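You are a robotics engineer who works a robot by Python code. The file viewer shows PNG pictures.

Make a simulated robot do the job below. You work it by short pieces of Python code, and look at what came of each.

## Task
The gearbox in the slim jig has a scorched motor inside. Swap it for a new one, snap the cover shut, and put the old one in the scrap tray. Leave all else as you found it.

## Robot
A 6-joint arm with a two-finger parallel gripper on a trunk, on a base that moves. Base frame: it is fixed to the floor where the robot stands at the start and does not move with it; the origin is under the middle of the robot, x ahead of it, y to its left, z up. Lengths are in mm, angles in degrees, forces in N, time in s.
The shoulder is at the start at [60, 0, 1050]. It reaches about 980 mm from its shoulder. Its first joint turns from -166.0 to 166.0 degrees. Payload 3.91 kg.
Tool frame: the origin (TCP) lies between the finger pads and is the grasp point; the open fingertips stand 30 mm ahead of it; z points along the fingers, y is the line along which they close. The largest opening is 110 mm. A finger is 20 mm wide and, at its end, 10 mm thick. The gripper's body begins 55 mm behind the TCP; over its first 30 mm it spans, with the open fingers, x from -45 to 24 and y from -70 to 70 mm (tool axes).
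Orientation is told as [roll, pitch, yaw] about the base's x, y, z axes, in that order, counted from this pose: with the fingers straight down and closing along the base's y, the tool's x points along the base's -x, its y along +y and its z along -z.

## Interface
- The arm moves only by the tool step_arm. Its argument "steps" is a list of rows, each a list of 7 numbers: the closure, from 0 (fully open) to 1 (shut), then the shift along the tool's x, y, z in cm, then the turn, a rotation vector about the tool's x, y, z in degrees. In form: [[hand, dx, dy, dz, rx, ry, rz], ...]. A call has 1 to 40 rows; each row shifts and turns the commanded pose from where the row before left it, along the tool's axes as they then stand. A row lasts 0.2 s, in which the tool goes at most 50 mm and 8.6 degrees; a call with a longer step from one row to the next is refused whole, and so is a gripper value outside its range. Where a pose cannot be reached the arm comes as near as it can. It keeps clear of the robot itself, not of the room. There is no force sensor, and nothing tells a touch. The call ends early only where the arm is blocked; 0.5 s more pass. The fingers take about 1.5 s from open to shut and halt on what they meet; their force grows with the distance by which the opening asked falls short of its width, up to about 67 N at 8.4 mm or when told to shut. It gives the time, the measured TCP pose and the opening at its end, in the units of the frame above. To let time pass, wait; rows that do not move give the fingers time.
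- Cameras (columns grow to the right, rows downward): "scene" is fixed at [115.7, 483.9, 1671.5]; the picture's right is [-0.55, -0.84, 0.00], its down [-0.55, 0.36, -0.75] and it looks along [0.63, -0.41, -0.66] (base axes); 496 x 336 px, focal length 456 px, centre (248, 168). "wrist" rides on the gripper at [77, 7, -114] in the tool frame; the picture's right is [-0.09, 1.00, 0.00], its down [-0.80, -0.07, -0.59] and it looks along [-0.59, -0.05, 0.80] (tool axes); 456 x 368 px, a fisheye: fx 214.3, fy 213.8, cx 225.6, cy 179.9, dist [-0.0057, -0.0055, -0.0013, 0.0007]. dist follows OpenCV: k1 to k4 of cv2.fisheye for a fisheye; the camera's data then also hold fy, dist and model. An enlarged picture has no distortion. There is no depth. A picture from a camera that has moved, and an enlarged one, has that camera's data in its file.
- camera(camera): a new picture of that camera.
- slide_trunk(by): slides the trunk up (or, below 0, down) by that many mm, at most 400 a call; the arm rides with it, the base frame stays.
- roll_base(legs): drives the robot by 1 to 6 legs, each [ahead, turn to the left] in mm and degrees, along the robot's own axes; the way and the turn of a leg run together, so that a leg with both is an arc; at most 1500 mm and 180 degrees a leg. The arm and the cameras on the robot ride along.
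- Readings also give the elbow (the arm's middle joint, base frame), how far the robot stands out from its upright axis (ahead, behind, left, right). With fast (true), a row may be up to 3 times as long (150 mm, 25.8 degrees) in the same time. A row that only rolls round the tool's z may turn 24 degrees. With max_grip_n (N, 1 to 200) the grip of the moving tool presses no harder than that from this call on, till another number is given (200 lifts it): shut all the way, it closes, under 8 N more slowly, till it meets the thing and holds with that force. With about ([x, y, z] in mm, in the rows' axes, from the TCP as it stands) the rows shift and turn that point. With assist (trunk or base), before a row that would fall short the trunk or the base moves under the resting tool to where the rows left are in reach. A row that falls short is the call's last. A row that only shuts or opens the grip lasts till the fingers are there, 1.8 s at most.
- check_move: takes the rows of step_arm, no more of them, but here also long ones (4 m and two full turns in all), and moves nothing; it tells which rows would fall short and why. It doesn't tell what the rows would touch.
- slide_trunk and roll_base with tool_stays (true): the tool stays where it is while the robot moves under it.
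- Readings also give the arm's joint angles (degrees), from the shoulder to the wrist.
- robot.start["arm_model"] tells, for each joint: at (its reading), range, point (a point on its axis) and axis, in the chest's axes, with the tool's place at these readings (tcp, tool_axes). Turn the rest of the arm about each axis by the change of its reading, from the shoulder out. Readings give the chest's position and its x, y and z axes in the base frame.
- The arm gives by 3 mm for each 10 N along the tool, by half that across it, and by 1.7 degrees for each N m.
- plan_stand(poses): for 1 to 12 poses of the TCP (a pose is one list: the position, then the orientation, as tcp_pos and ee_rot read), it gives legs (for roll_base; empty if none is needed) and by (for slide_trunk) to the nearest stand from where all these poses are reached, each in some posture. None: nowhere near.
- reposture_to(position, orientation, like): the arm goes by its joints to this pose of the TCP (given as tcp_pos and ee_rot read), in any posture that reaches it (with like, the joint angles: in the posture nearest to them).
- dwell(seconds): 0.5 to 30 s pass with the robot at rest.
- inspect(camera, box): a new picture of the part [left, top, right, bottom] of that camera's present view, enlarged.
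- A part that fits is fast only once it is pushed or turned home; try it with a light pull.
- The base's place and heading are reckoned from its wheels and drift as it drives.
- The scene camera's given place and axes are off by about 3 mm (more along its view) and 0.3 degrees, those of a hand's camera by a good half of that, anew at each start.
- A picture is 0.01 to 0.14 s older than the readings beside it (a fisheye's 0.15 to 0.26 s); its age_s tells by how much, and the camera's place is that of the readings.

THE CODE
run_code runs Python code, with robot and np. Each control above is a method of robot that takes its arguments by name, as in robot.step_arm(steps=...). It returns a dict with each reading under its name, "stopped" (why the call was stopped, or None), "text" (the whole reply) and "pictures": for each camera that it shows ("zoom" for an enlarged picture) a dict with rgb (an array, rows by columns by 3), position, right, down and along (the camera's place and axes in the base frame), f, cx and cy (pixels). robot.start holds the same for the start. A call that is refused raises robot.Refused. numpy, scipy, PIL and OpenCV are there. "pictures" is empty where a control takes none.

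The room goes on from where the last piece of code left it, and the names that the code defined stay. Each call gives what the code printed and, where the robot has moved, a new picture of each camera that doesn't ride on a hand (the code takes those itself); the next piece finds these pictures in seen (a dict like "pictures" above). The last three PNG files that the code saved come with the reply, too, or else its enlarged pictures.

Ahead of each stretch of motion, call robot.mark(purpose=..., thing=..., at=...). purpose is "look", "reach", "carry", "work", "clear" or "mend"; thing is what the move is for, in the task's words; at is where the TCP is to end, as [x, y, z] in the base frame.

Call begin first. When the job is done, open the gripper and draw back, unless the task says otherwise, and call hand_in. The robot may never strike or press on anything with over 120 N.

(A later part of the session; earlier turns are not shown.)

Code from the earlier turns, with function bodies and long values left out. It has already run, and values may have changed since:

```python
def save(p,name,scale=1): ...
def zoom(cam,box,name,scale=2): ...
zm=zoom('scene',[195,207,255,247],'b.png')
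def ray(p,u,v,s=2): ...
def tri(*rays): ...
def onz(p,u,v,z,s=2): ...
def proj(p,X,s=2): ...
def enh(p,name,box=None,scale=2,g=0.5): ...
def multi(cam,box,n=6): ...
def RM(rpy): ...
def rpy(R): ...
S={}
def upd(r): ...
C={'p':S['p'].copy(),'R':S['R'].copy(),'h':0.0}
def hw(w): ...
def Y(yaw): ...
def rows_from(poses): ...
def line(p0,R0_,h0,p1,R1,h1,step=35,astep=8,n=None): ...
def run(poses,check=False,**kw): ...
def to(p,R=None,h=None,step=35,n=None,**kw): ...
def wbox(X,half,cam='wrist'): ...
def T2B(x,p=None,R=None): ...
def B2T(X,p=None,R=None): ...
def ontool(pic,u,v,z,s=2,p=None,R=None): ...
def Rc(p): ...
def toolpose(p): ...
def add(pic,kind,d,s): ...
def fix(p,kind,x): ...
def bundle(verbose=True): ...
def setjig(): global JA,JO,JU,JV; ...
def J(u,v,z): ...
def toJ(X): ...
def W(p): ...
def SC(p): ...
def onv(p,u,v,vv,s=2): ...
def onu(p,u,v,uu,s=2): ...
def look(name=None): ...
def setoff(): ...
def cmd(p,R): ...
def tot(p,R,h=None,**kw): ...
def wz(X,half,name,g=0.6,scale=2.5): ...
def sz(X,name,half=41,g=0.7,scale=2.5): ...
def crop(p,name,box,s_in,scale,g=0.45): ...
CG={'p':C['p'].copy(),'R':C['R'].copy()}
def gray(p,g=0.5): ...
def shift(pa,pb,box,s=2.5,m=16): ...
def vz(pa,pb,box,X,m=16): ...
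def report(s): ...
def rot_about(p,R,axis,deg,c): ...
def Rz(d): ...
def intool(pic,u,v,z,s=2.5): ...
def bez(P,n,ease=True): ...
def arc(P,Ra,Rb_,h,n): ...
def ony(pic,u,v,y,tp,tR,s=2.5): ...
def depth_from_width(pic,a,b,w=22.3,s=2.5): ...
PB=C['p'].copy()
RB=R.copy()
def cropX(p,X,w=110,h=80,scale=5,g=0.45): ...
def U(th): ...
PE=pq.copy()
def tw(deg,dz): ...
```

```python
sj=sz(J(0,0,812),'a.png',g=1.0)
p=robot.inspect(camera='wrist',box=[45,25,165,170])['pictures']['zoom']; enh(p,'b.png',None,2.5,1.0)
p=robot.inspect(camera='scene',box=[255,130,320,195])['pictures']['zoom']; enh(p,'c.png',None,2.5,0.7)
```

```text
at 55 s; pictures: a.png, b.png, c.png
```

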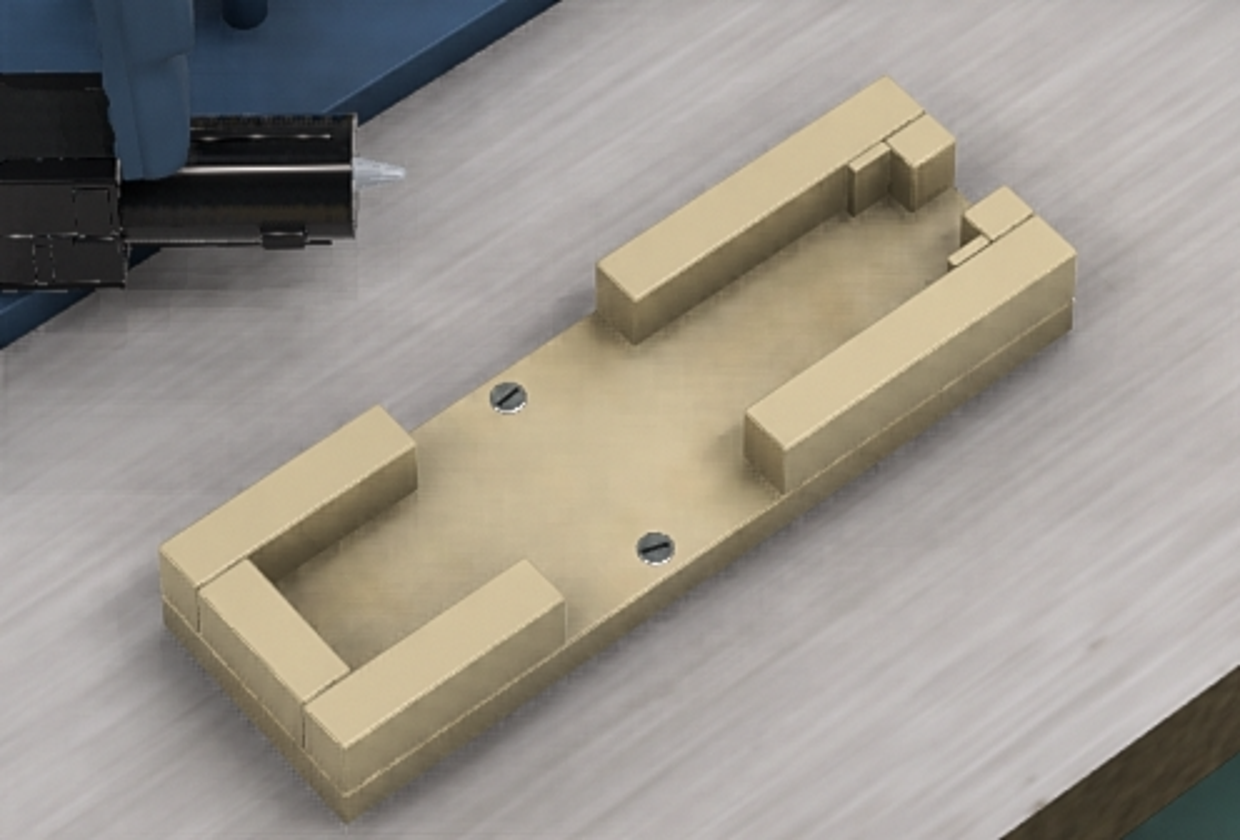

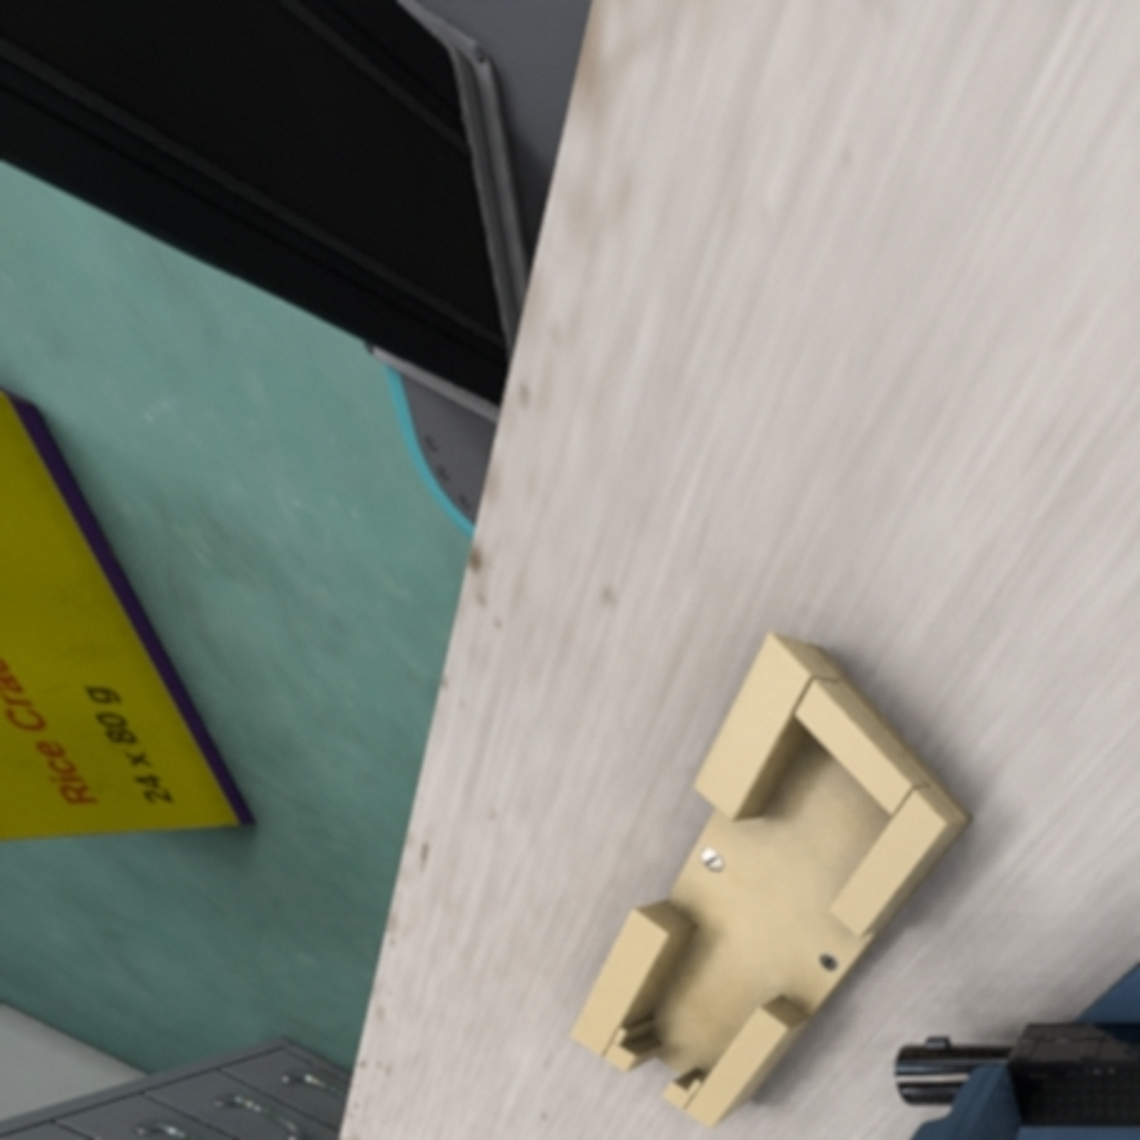

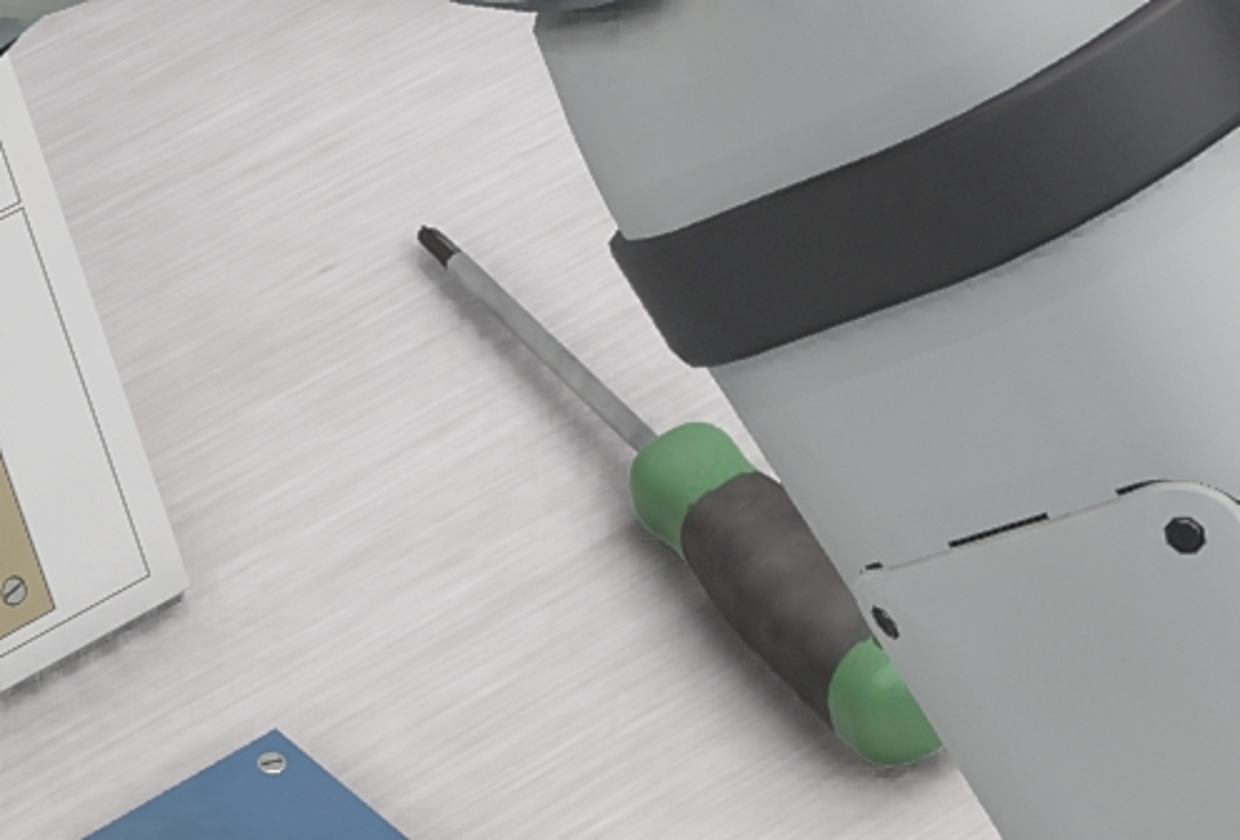

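```python
th=57.0
Rs=Rz(th-50.5)@RB
ph=PB-U(th)*17.0; ph[2]=857.0
robot.mark(purpose='reach',thing='gearbox cover',at=ph.tolist())
p0=C['p'].copy(); R0_=C['R'].copy(); p1=p0+[0,0,2.5]; pu=p0+[0,0,16]
ps=[(p1,R0_,1.0),(p1,R0_,hw(96))]+line(p1,R0_,0,pu,R0_,hw(96),n=2)
a=line(pu,R0_,0,ph+[0,0,16],Rs,hw(96),n=11)
ps+=[(p,R_,hw(96) if i<3 else hw(34)) for i,(p,R_,h) in enumerate(a)]
ps+=line(ph+[0,0,16],Rs,0,ph,Rs,hw(34),n=2)
run(ps)
w29=look(); s29=sz([745,214,820],'a.png'); g29=wz([738,200,820],85,'b.png')
```

```text
t 58.5 tcp [738.7, 198.3, 856.4] rot [0.0, 0.1, 56.8] w 34.1 stopped None
   cmd [738.9  199.41 857.  ] [-0.2  -0.23 56.77] err [-0.2  -1.11 -0.6 ]
   true J [ 55.2  -94.08 856.73] rpy [-0.05  0.21 56.88] off [-1.91 -1.62 -0.27]
at 59 s; pictures: scene, a.png, b.png
```

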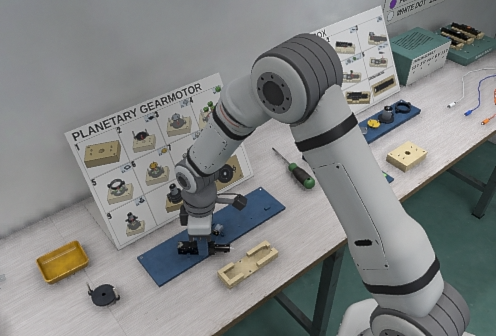

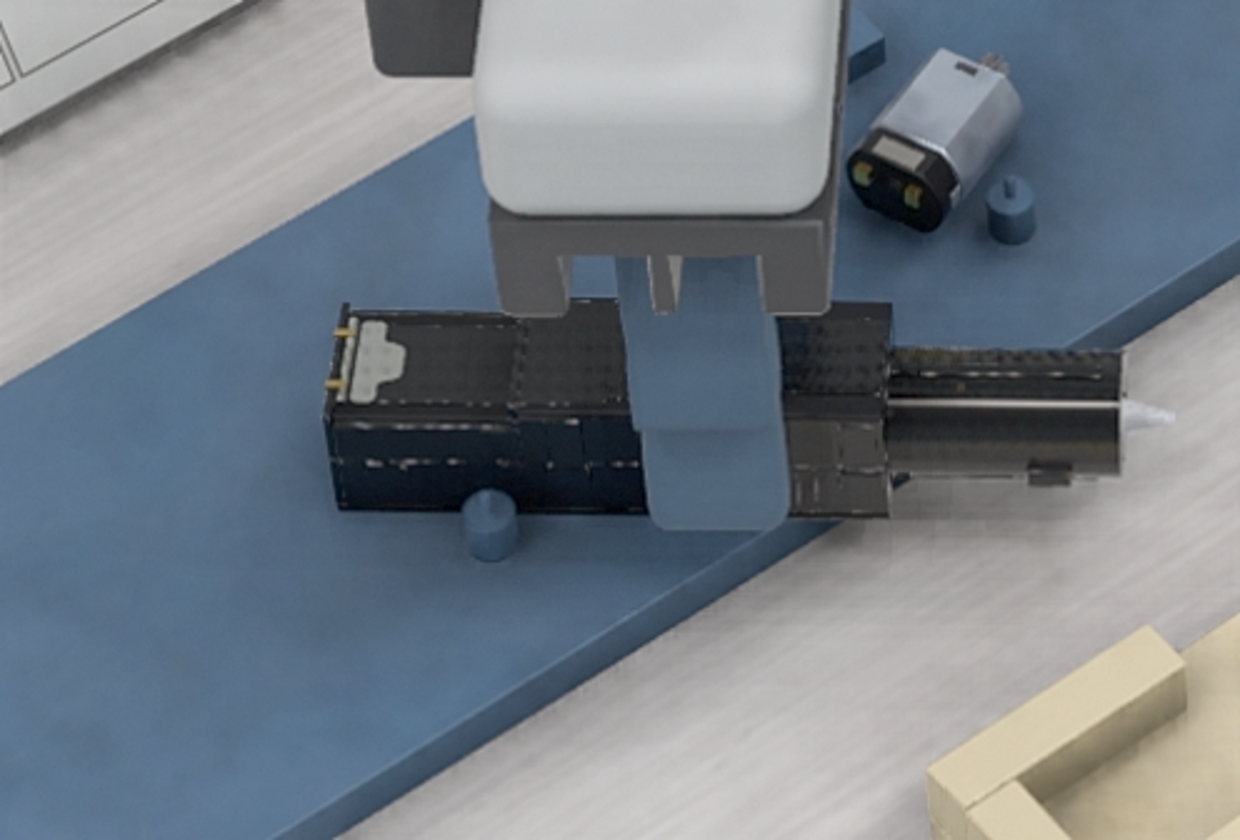

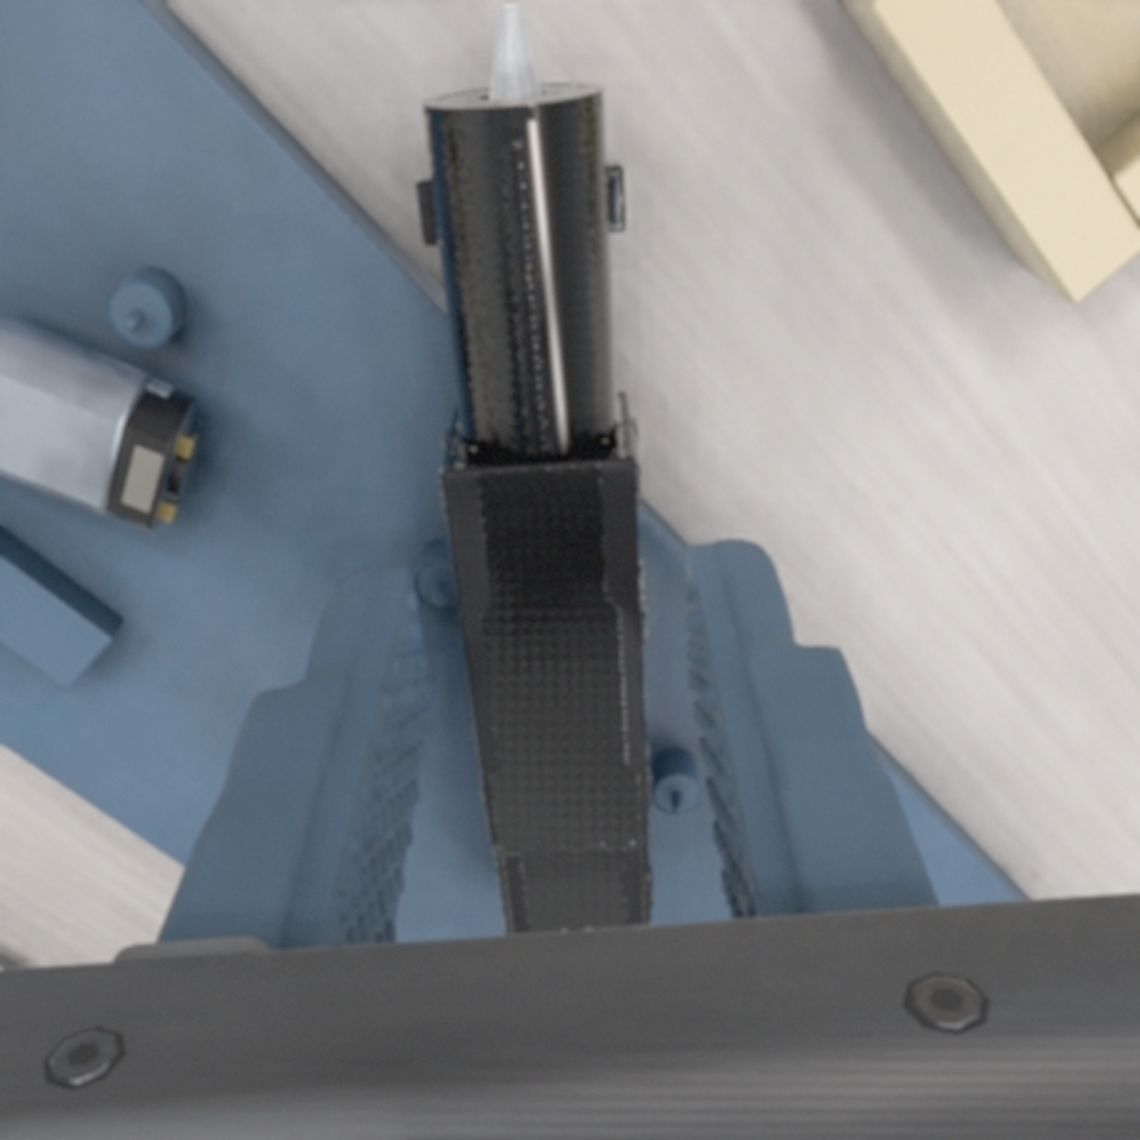

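```python
print('cover',*depth_from_width(g29,(443,474),(636,458)))
tp,tR=toolpose(g29); a=B2T(onz(W(g29),676,793,816.8,2.5),tp,tR); b=B2T(onz(W(g29),437,585,816.8,2.5),tp,tR); print('pegs',a,b,(a+b)/2)
ph=C['p'].copy(); Rs=C['R'].copy()
mid=(a+b)/2
PB2=ph+Rs@np.array([mid[0],mid[1],0]); print(PB2,PB)
robot.mark(purpose='work',thing='gearbox cover',at=(PB2+[0,0,11]).tolist())
Ra=Rz(-1.5)@Rs
ps=[(ph,Rs,1.0),(ph+[0,0,1],Ra,1.0)]+line(ph+[0,0,1],Ra,1,PB2+[0,0,0.5],Ra,1.0,n=3)+[(PB2,Rs,1.0)]
ps+=[(PB2+[0,0,z],Rz(d)@Rs,1.0) for d,z in [(3,0),(5.5,0.5),(7,3),(8.2,6),(9.2,8.5),(10,11)]]
run(ps,max_grip_n=67)
w30=look(); s30=sz([745,214,820],'a.png'); g30=wz([742,208,820],85,'b.png')
```

```text
cover [ 24.33 -10.64  22.65] [24.3  11.66 22.65]
pegs [-35.9   15.47  39.78] [  2.26 -16.25  39.95] [-16.82  -0.39  39.87]
[748.45 213.27 857.07] [748.16 213.67 853.6 ]
t 61.7 tcp [747.3, 212.4, 858.3] rot [0.3, 0.2, 63.5] w 22.4 stopped None
   cmd [748.45 213.27 868.07] [-0.2  -0.23 66.77] err [-1.15 -0.87 -9.77]
   true J [  68.9  -106.77  859.73] rpy [ 0.21  0.26 63.48] off [-0.22 -0.57 -8.34]
at 62 s; pictures: scene, a.png, b.png
```

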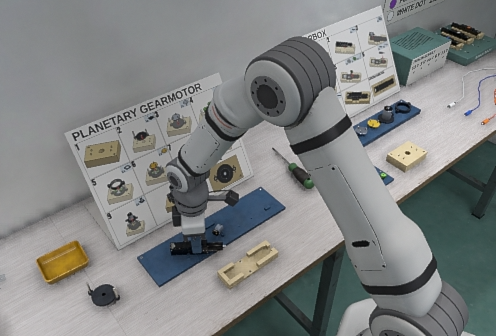

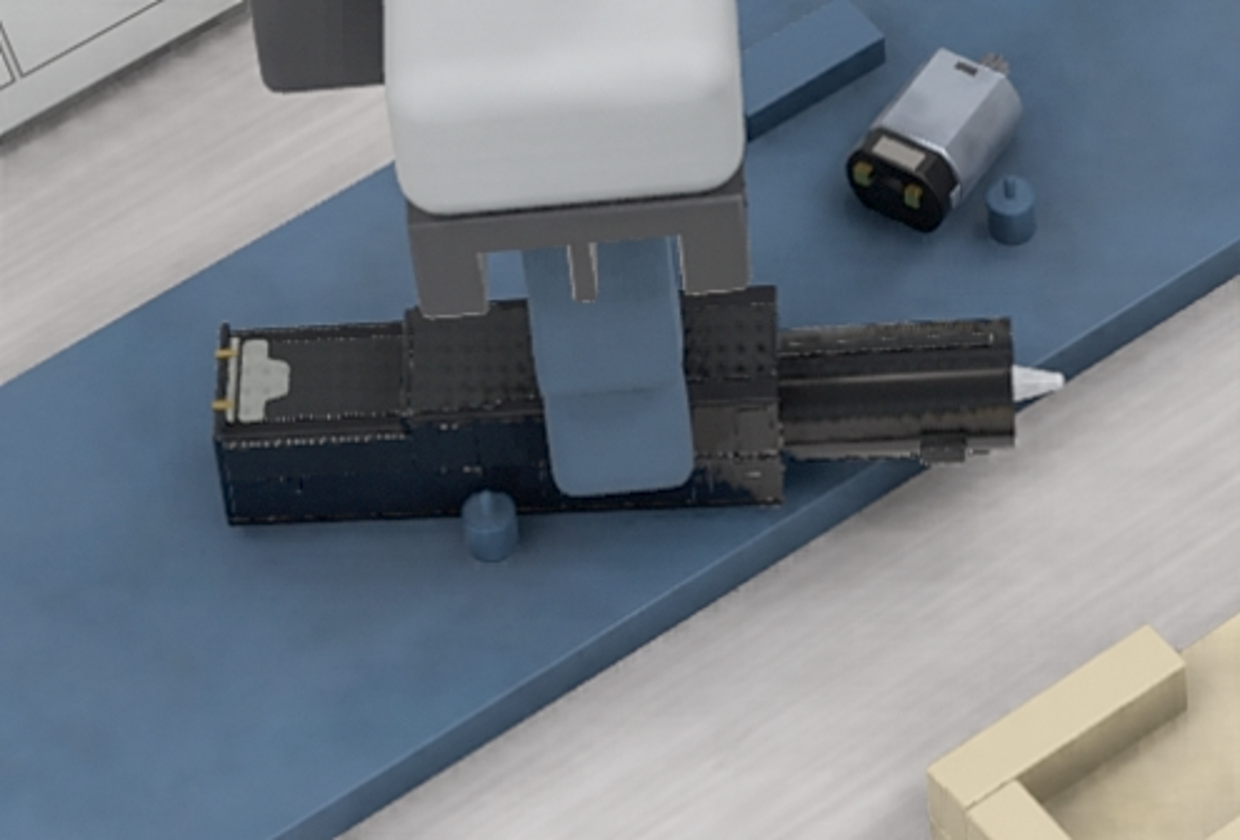

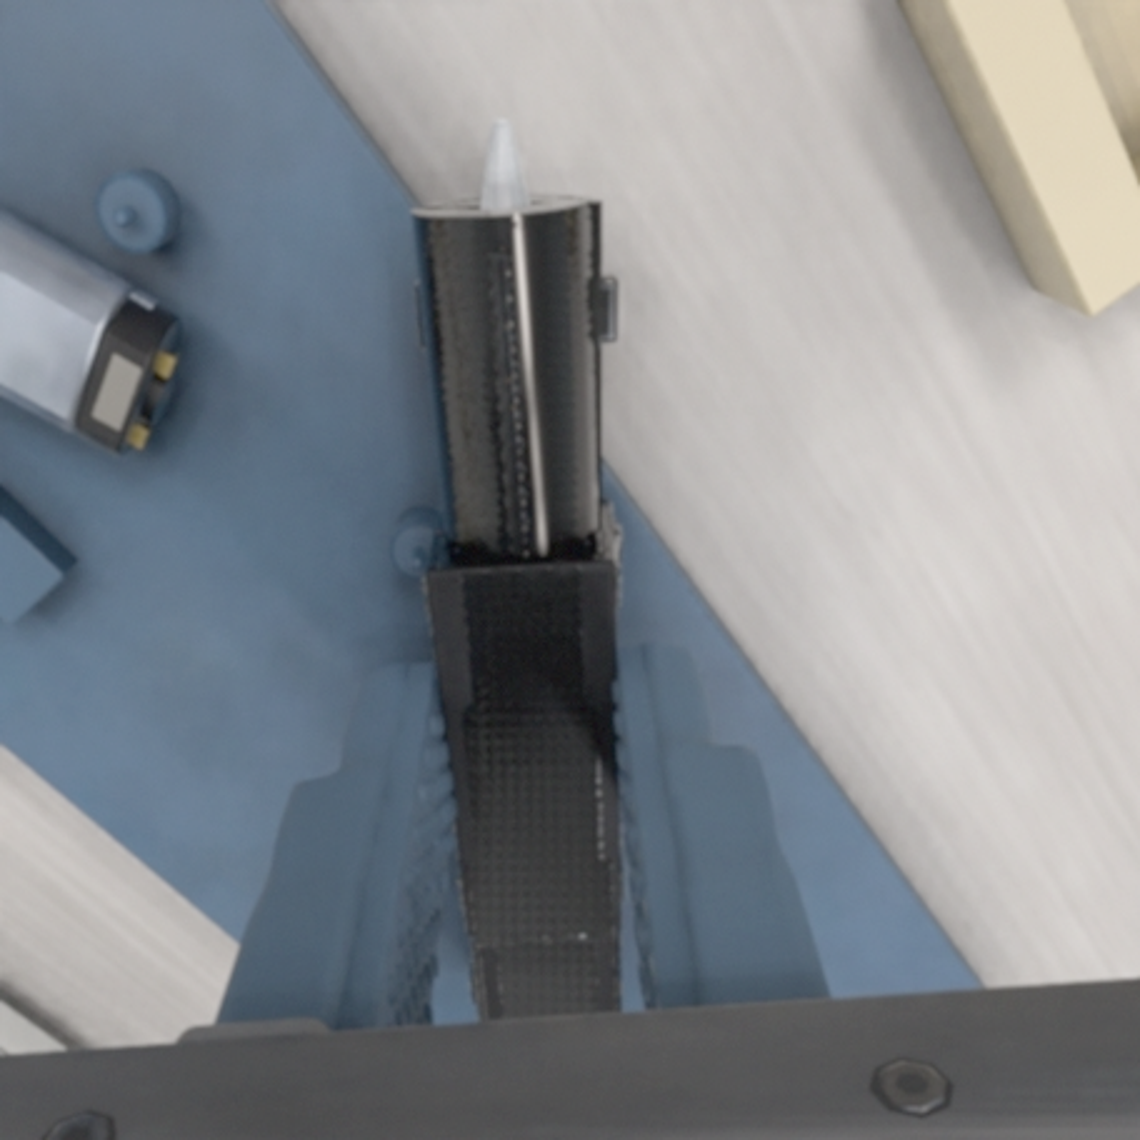

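```python
Ra=Rz(-1.0)@Rs
robot.mark(purpose='work',thing='gearbox cover',at=(PB2-[0,0,12]).tolist())
ps=[(PB2+[0,0,z],Rz(d)@Rs,1.0) for d,z in [(8,7),(5.5,4),(2.5,2.5),(-1,1),(-1,0)]]
pd=PB2-[0,0,12]
ps+=[(PB2,Ra,hw(30))]+line(PB2,Ra,0,pd,Ra,hw(30),n=2)+[(pd,Ra,hw(30)),(pd,Ra,1.0),(pd,Ra,1.0)]
run(ps,max_grip_n=67)
w31=look(); s31=sz([745,214,820],'a.png'); g31=wz([742,208,820],85,'b.png')
mz=wz([769,141,820],36,'c.png',g=0.8)
```

```text
t 64.6 tcp [747.8, 213.0, 844.9] rot [-0.2, 0.1, 55.7] w 22.4 stopped None
   cmd [748.45 213.27 845.07] [-0.2  -0.23 55.77] err [-0.65 -0.27 -0.17]
   true J [  69.14 -105.52  846.08] rpy [-0.26  0.19 55.72] off [-1.48 -0.45  1.01]
at 65 s; pictures: scene, a.png, b.png, c.png
```

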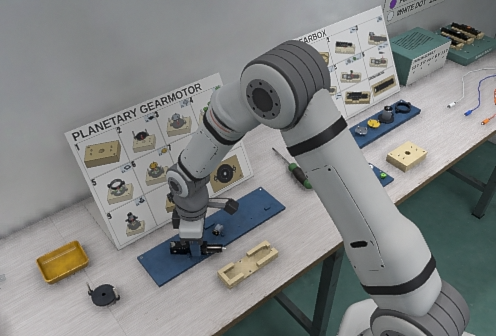

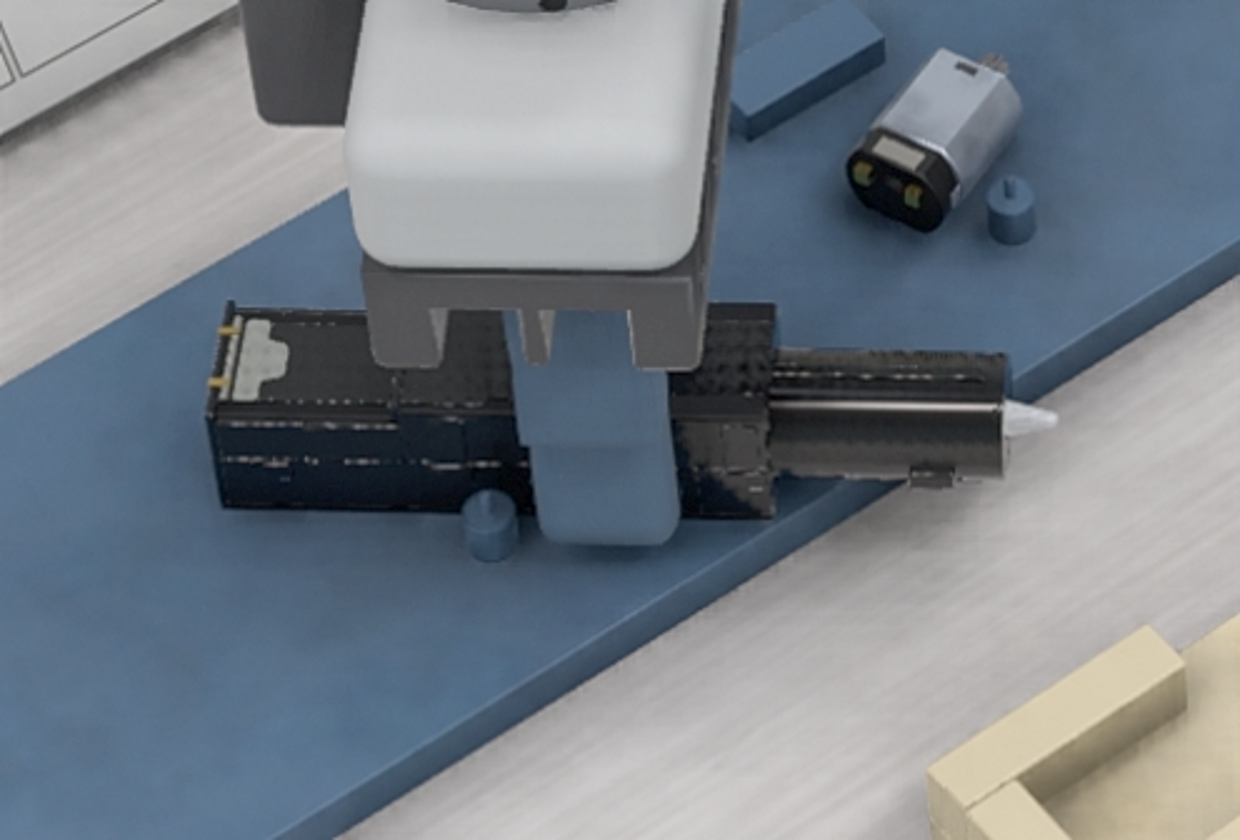

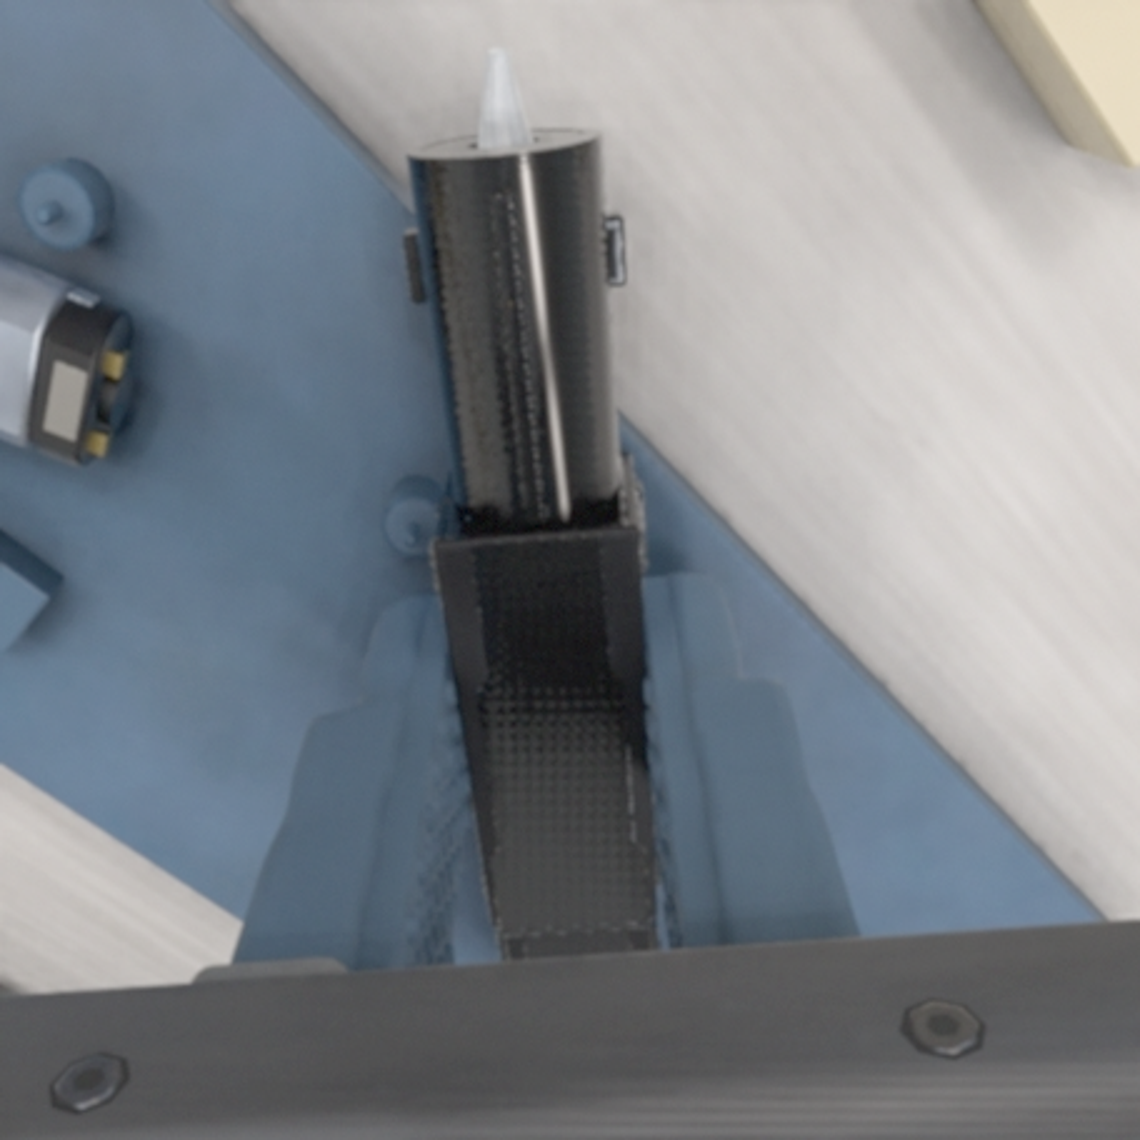

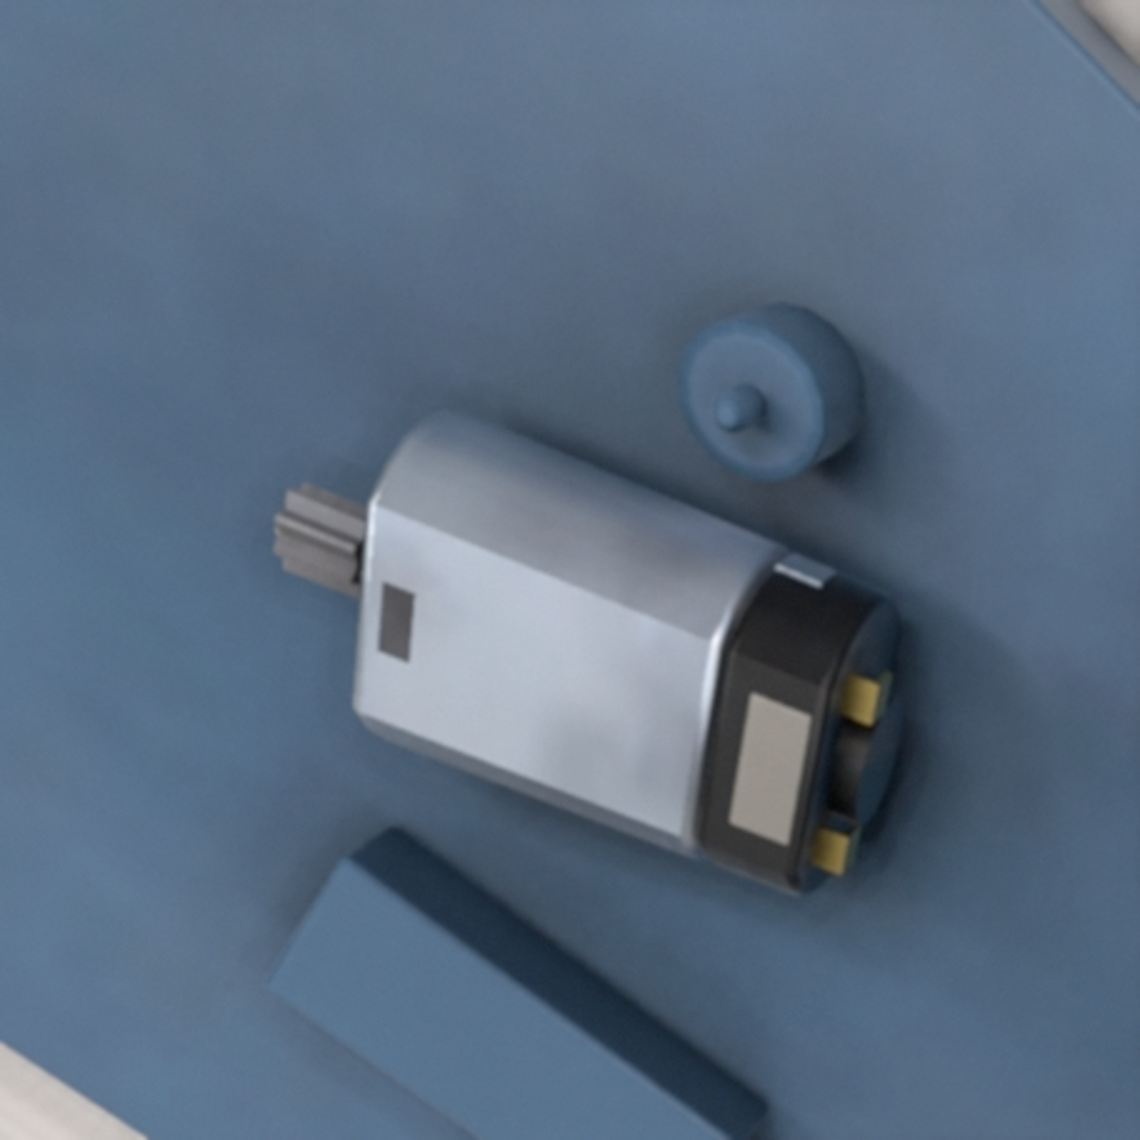

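```python
M_={}
for n,a,b in [('FL',(372,503),(446,310)),('FR',(356,709),(385,286)),('capL',(716,643),(378,398)),('capR',(692,838),(312,372))]:
    M_[n]=onz(W(mz),*a,824.3,2.5); print(n,M_[n],*tri(ray(W(mz),*a,2.5),ray(SC(zm),*b)))
for n,a in [('rearL',(828,690)),('rearR',(800,885))]: M_[n]=onz(W(mz),*a,824.3,2.5); print(n,M_[n])
print('peg3',onz(W(mz),753,400,816.8,2.5))
print('block',*tri(ray(W(mz),346,858,2.5),ray(SC(zm),322,271)),*tri(ray(W(mz),397,828,2.5),ray(SC(zm),323,297)),*tri(ray(W(mz),272,987,2.5),ray(SC(zm),277,228)))
print('block on z',onz(W(mz),346,858,815.2,2.5),onz(W(mz),397,828,809.2,2.5))
d=M_['capL']+M_['capR']-M_['FL']-M_['FR']; print('axis',np.degrees(np.arctan2(d[1],d[0])),np.linalg.norm(d)/2)
print(np.linalg.norm(M_['rearL']+M_['rearR']-M_['FL']-M_['FR'])/2)
```

```text
FL [771.42 129.03 824.3 ] [773.56 128.92 821.42] [0.72, 0.72]
FR [781.86 134.35 824.3 ] [785.51 133.38 818.48] [0.0, 0.0]
capL [762.99 145.15 824.3 ] [766.15 145.12 819.  ] [0.69, 0.69]
capR [773.16 150.84 824.3 ] [776.91 150.68 818.07] [0.24, 0.24]
rearL [760.18 150.68 824.3 ]
rearR [770.52 156.57 824.3 ]
peg3 [754.3  138.03 816.8 ]
block [799.09 136.85 811.15] [0.01, 0.01] [798.27 137.29 806.13] [0.16, 0.16] [810.01 138.52 811.91] [0.23, 0.23]
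block on z [796.31 137.4  815.2 ] [796.07 137.63 809.2 ]
axis 117.72344234053064 18.4140600046113
24.66877483347591
at 65 s; pictures: none, as the robot has not moved
```

```python
a,b=depth_from_width(g31,(437,543),(636,526)); print(a,b)
GX=(a[0]+b[0])/2   # front face of the gear section, tool x
GBc=C['p']+C['R']@np.array([GX-42.6,0,0]); GBth=55.75; print('gearbox e2e centre (cmd frame)',GBc)
OFFP=np.array([-1.2,-0.6,0.8])
def Rcmd(yaw): return Rz(yaw-96.0)@CG['R']
MC=np.array([771.0,142.7,0]); mth=117.7
pm=MC-U(mth)*9-OFFP; pm[2]=847.5-0.8
Rm=Rcmd(mth-180)
robot.mark(purpose='reach',thing='new motor',at=pm.tolist())
p0=C['p'].copy(); R=C['R'].copy(); p1=p0+[0,0,26]
ps=[(p0,R,hw(30))]+line(p0,R,0,p1,R,hw(30),n=2)
a=line(p1,R,0,pm+[0,0,20],Rm,hw(27),n=8)
ps+=[(p+[0,0,10*np.sin(np.pi*(i+1)/8)],R_,h) for i,(p,R_,h) in enumerate(a)]
try:
    run(ps)
except robot.Refused as e:
    print(e)
    a=line(p1,R,0,pm+[0,0,20],Rm,hw(27),n=14)
    run([(p0,R,hw(30))]+line(p0,R,0,p1,R,hw(30),n=2)+[(p+[0,0,10*np.sin(np.pi*(i+1)/14)],R_,h) for i,(p,R_,h) in enumerate(a)])
w32=look(); s32=sz([765,160,820],'a.png'); g32=wz([772,140,820],45,'b.png',g=0.8)
```

```text
[ 22.93 -11.01  14.75] [23.   11.29 14.75]
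gearbox e2e centre (cmd frame) [759.49 229.5  845.15]
row 4 steps farther than a row can; nothing moved
t 68.8 tcp [776.4, 134.6, 866.4] rot [-0.3, -0.1, -62.3] w 27.3 stopped None
   cmd [776.38 135.33 866.7 ] [ -0.2   -0.23 -62.23] err [ 0.02 -0.73 -0.3 ]
   true J [ -11.09 -127.53  867.48] rpy [ -0.33  -0.1  -62.24] off [ 0.61 -0.1   0.78]
at 69 s; pictures: scene, a.png, b.png
```

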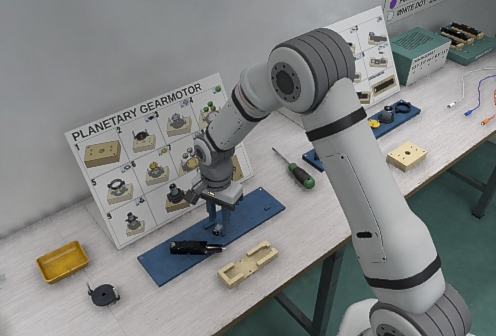

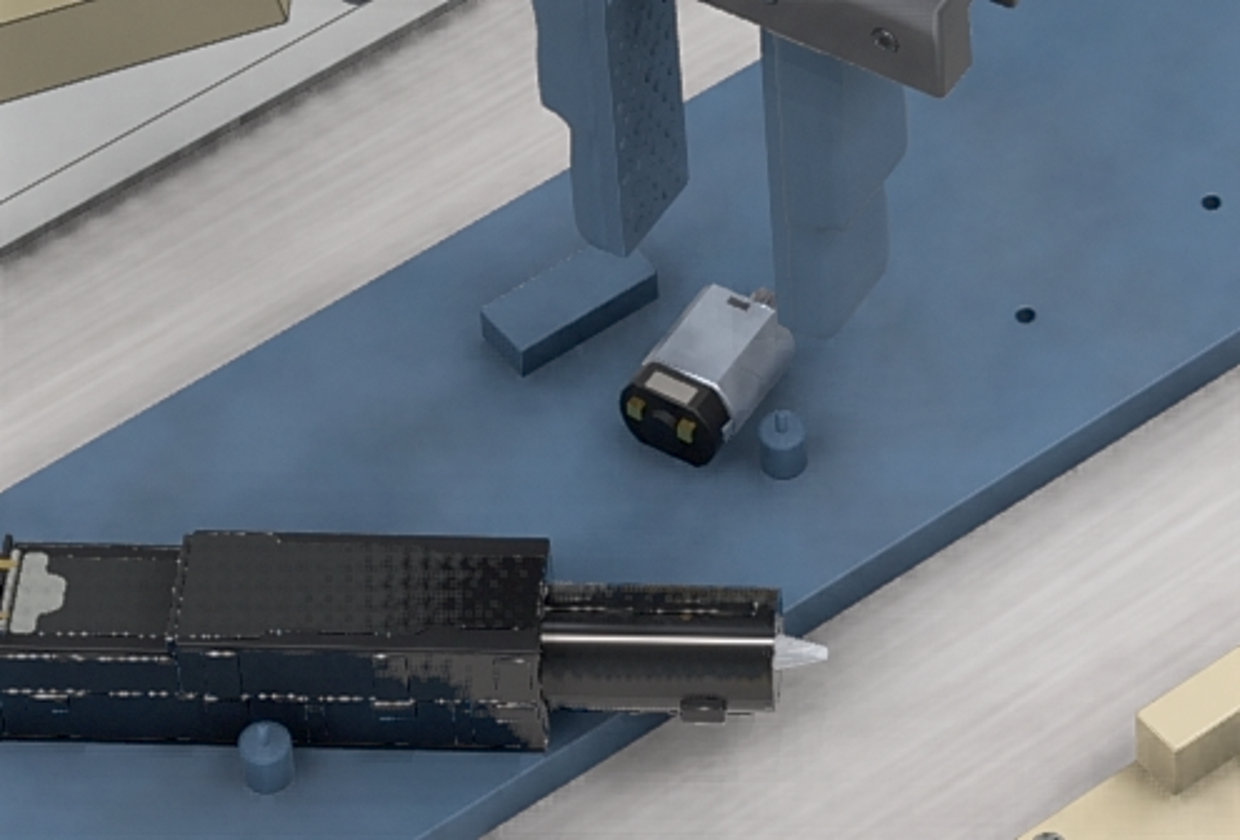

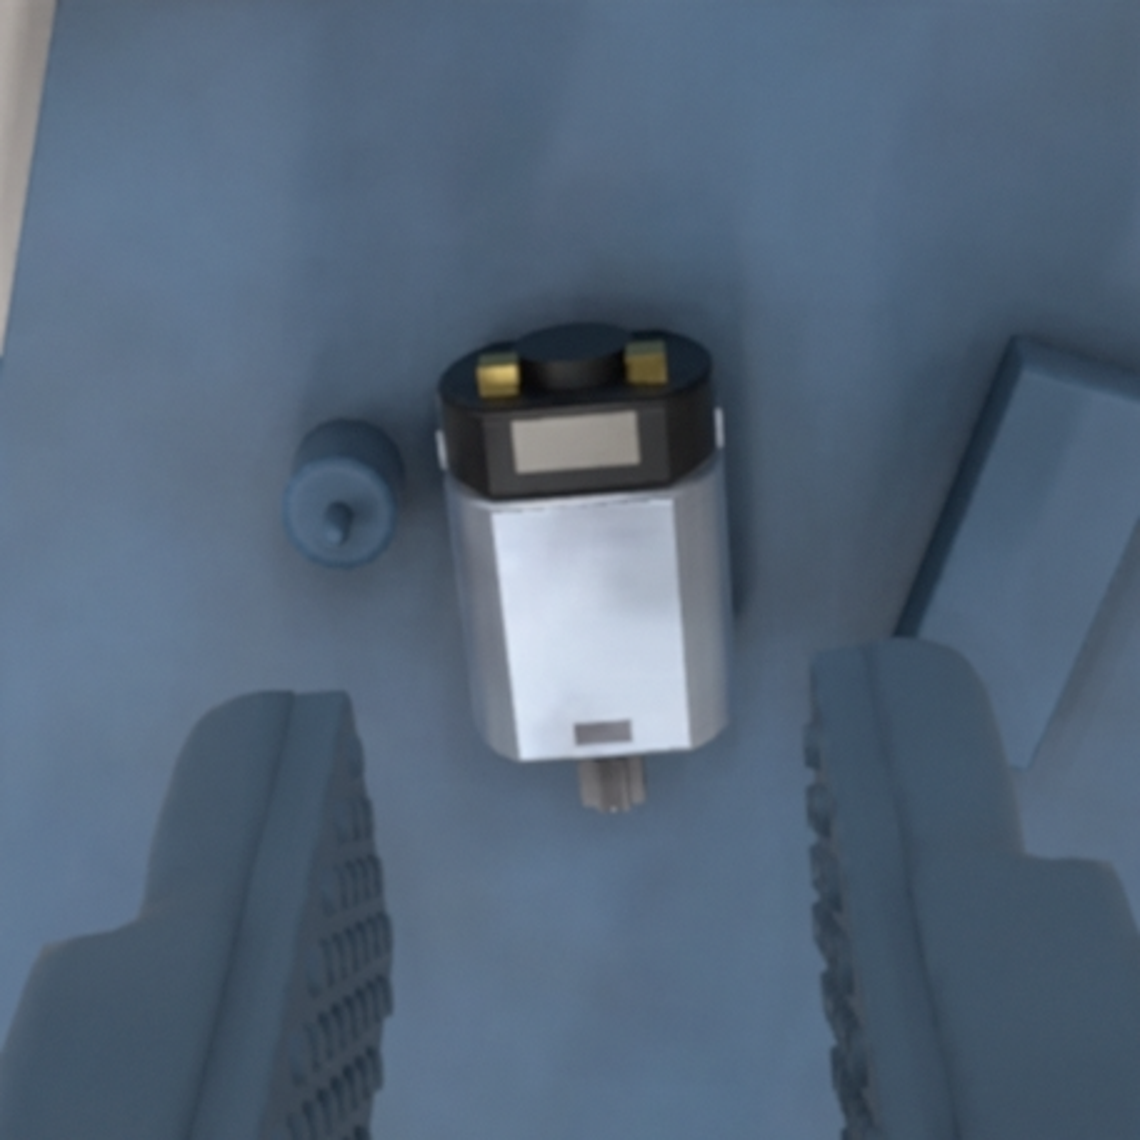

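```python
tp,tR=toolpose(g32)
pts={n:B2T(onz(W(g32),*uv,z,2.5),tp,tR) for n,uv,z in [('rl',(484,408),824.3),('rr',(667,399),824.3),('fl',(520,759),824.3),('fr',(691,749),824.3),('peg',(340,512),816.8)]}
for k,v in pts.items(): print(k,v)
for n,a,b in [('rl',(484,408),(772-70,400)),('fl',(520,759),(771,313)),('fr',(691,749),(714,286))]: print(n,*tri(ray(W(g32),*a,2.5),ray(SC(s32),*b,2.5)))
mc=np.mean([pts[k] for k in('rl','rr','fl','fr')],0); print(mc)
```

```text
rl [21.97 -5.   43.17]
rr [21.57  6.59 43.1 ]
fl [-2.62 -5.43 43.21]
fr [-2.84  6.42 43.14]
peg [ 13.15 -16.28  50.75]
rl [762.28 150.23 822.04] [1.09, 1.09]
fl [773.66 129.08 820.66] [0.59, 0.59]
fr [784.87 133.59 819.17] [0.35, 0.35]
[ 9.52  0.64 43.16]
at 69 s; pictures: none, as the robot has not moved
```

```python
R=C['R']; pm=C['p']+R@np.array([-1.0,0.6,0]); pm[2]=846.6
pn=pm+np.array([-19,-38,0])
robot.mark(purpose='reach',thing='new motor',at=pm.tolist())
run(line(C['p'],R,0,pm+[0,0,4],R,hw(27),n=2)+[(pm,R,hw(27)),(pm,R,hw(27)),(pm,R,1.0)],max_grip_n=20)
g33=wz([772,140,820],45,'a.png',g=0.8)
if 18<S['w']<21.5:
    robot.mark(purpose='carry',thing='new motor',at=pn.tolist())
    run(arc([pm,pm+[0,0,24],pn+[0,0,24],pn+[0,0,0.2]],R,R,1.0,6))
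    s33=sz([760,120,820],'b.png'); g34=wz([753,104,820],45,'c.png',g=0.8)
```

```text
t 70.8 tcp [775.2, 133.5, 846.3] rot [-0.3, -0.1, -62.2] w 18.1 stopped None
   cmd [777.38 134.73 846.6 ] [ -0.2   -0.23 -62.23] err [-2.18 -1.23 -0.3 ]
t 72.5 tcp [757.9, 96.0, 846.7] rot [-0.3, -0.1, -62.2] w 18.1 stopped None
   cmd [758.38  96.73 846.8 ] [ -0.2   -0.23 -62.23] err [-0.48 -0.73 -0.1 ]
at 72 s; pictures: scene, a.png, b.png, c.png
```

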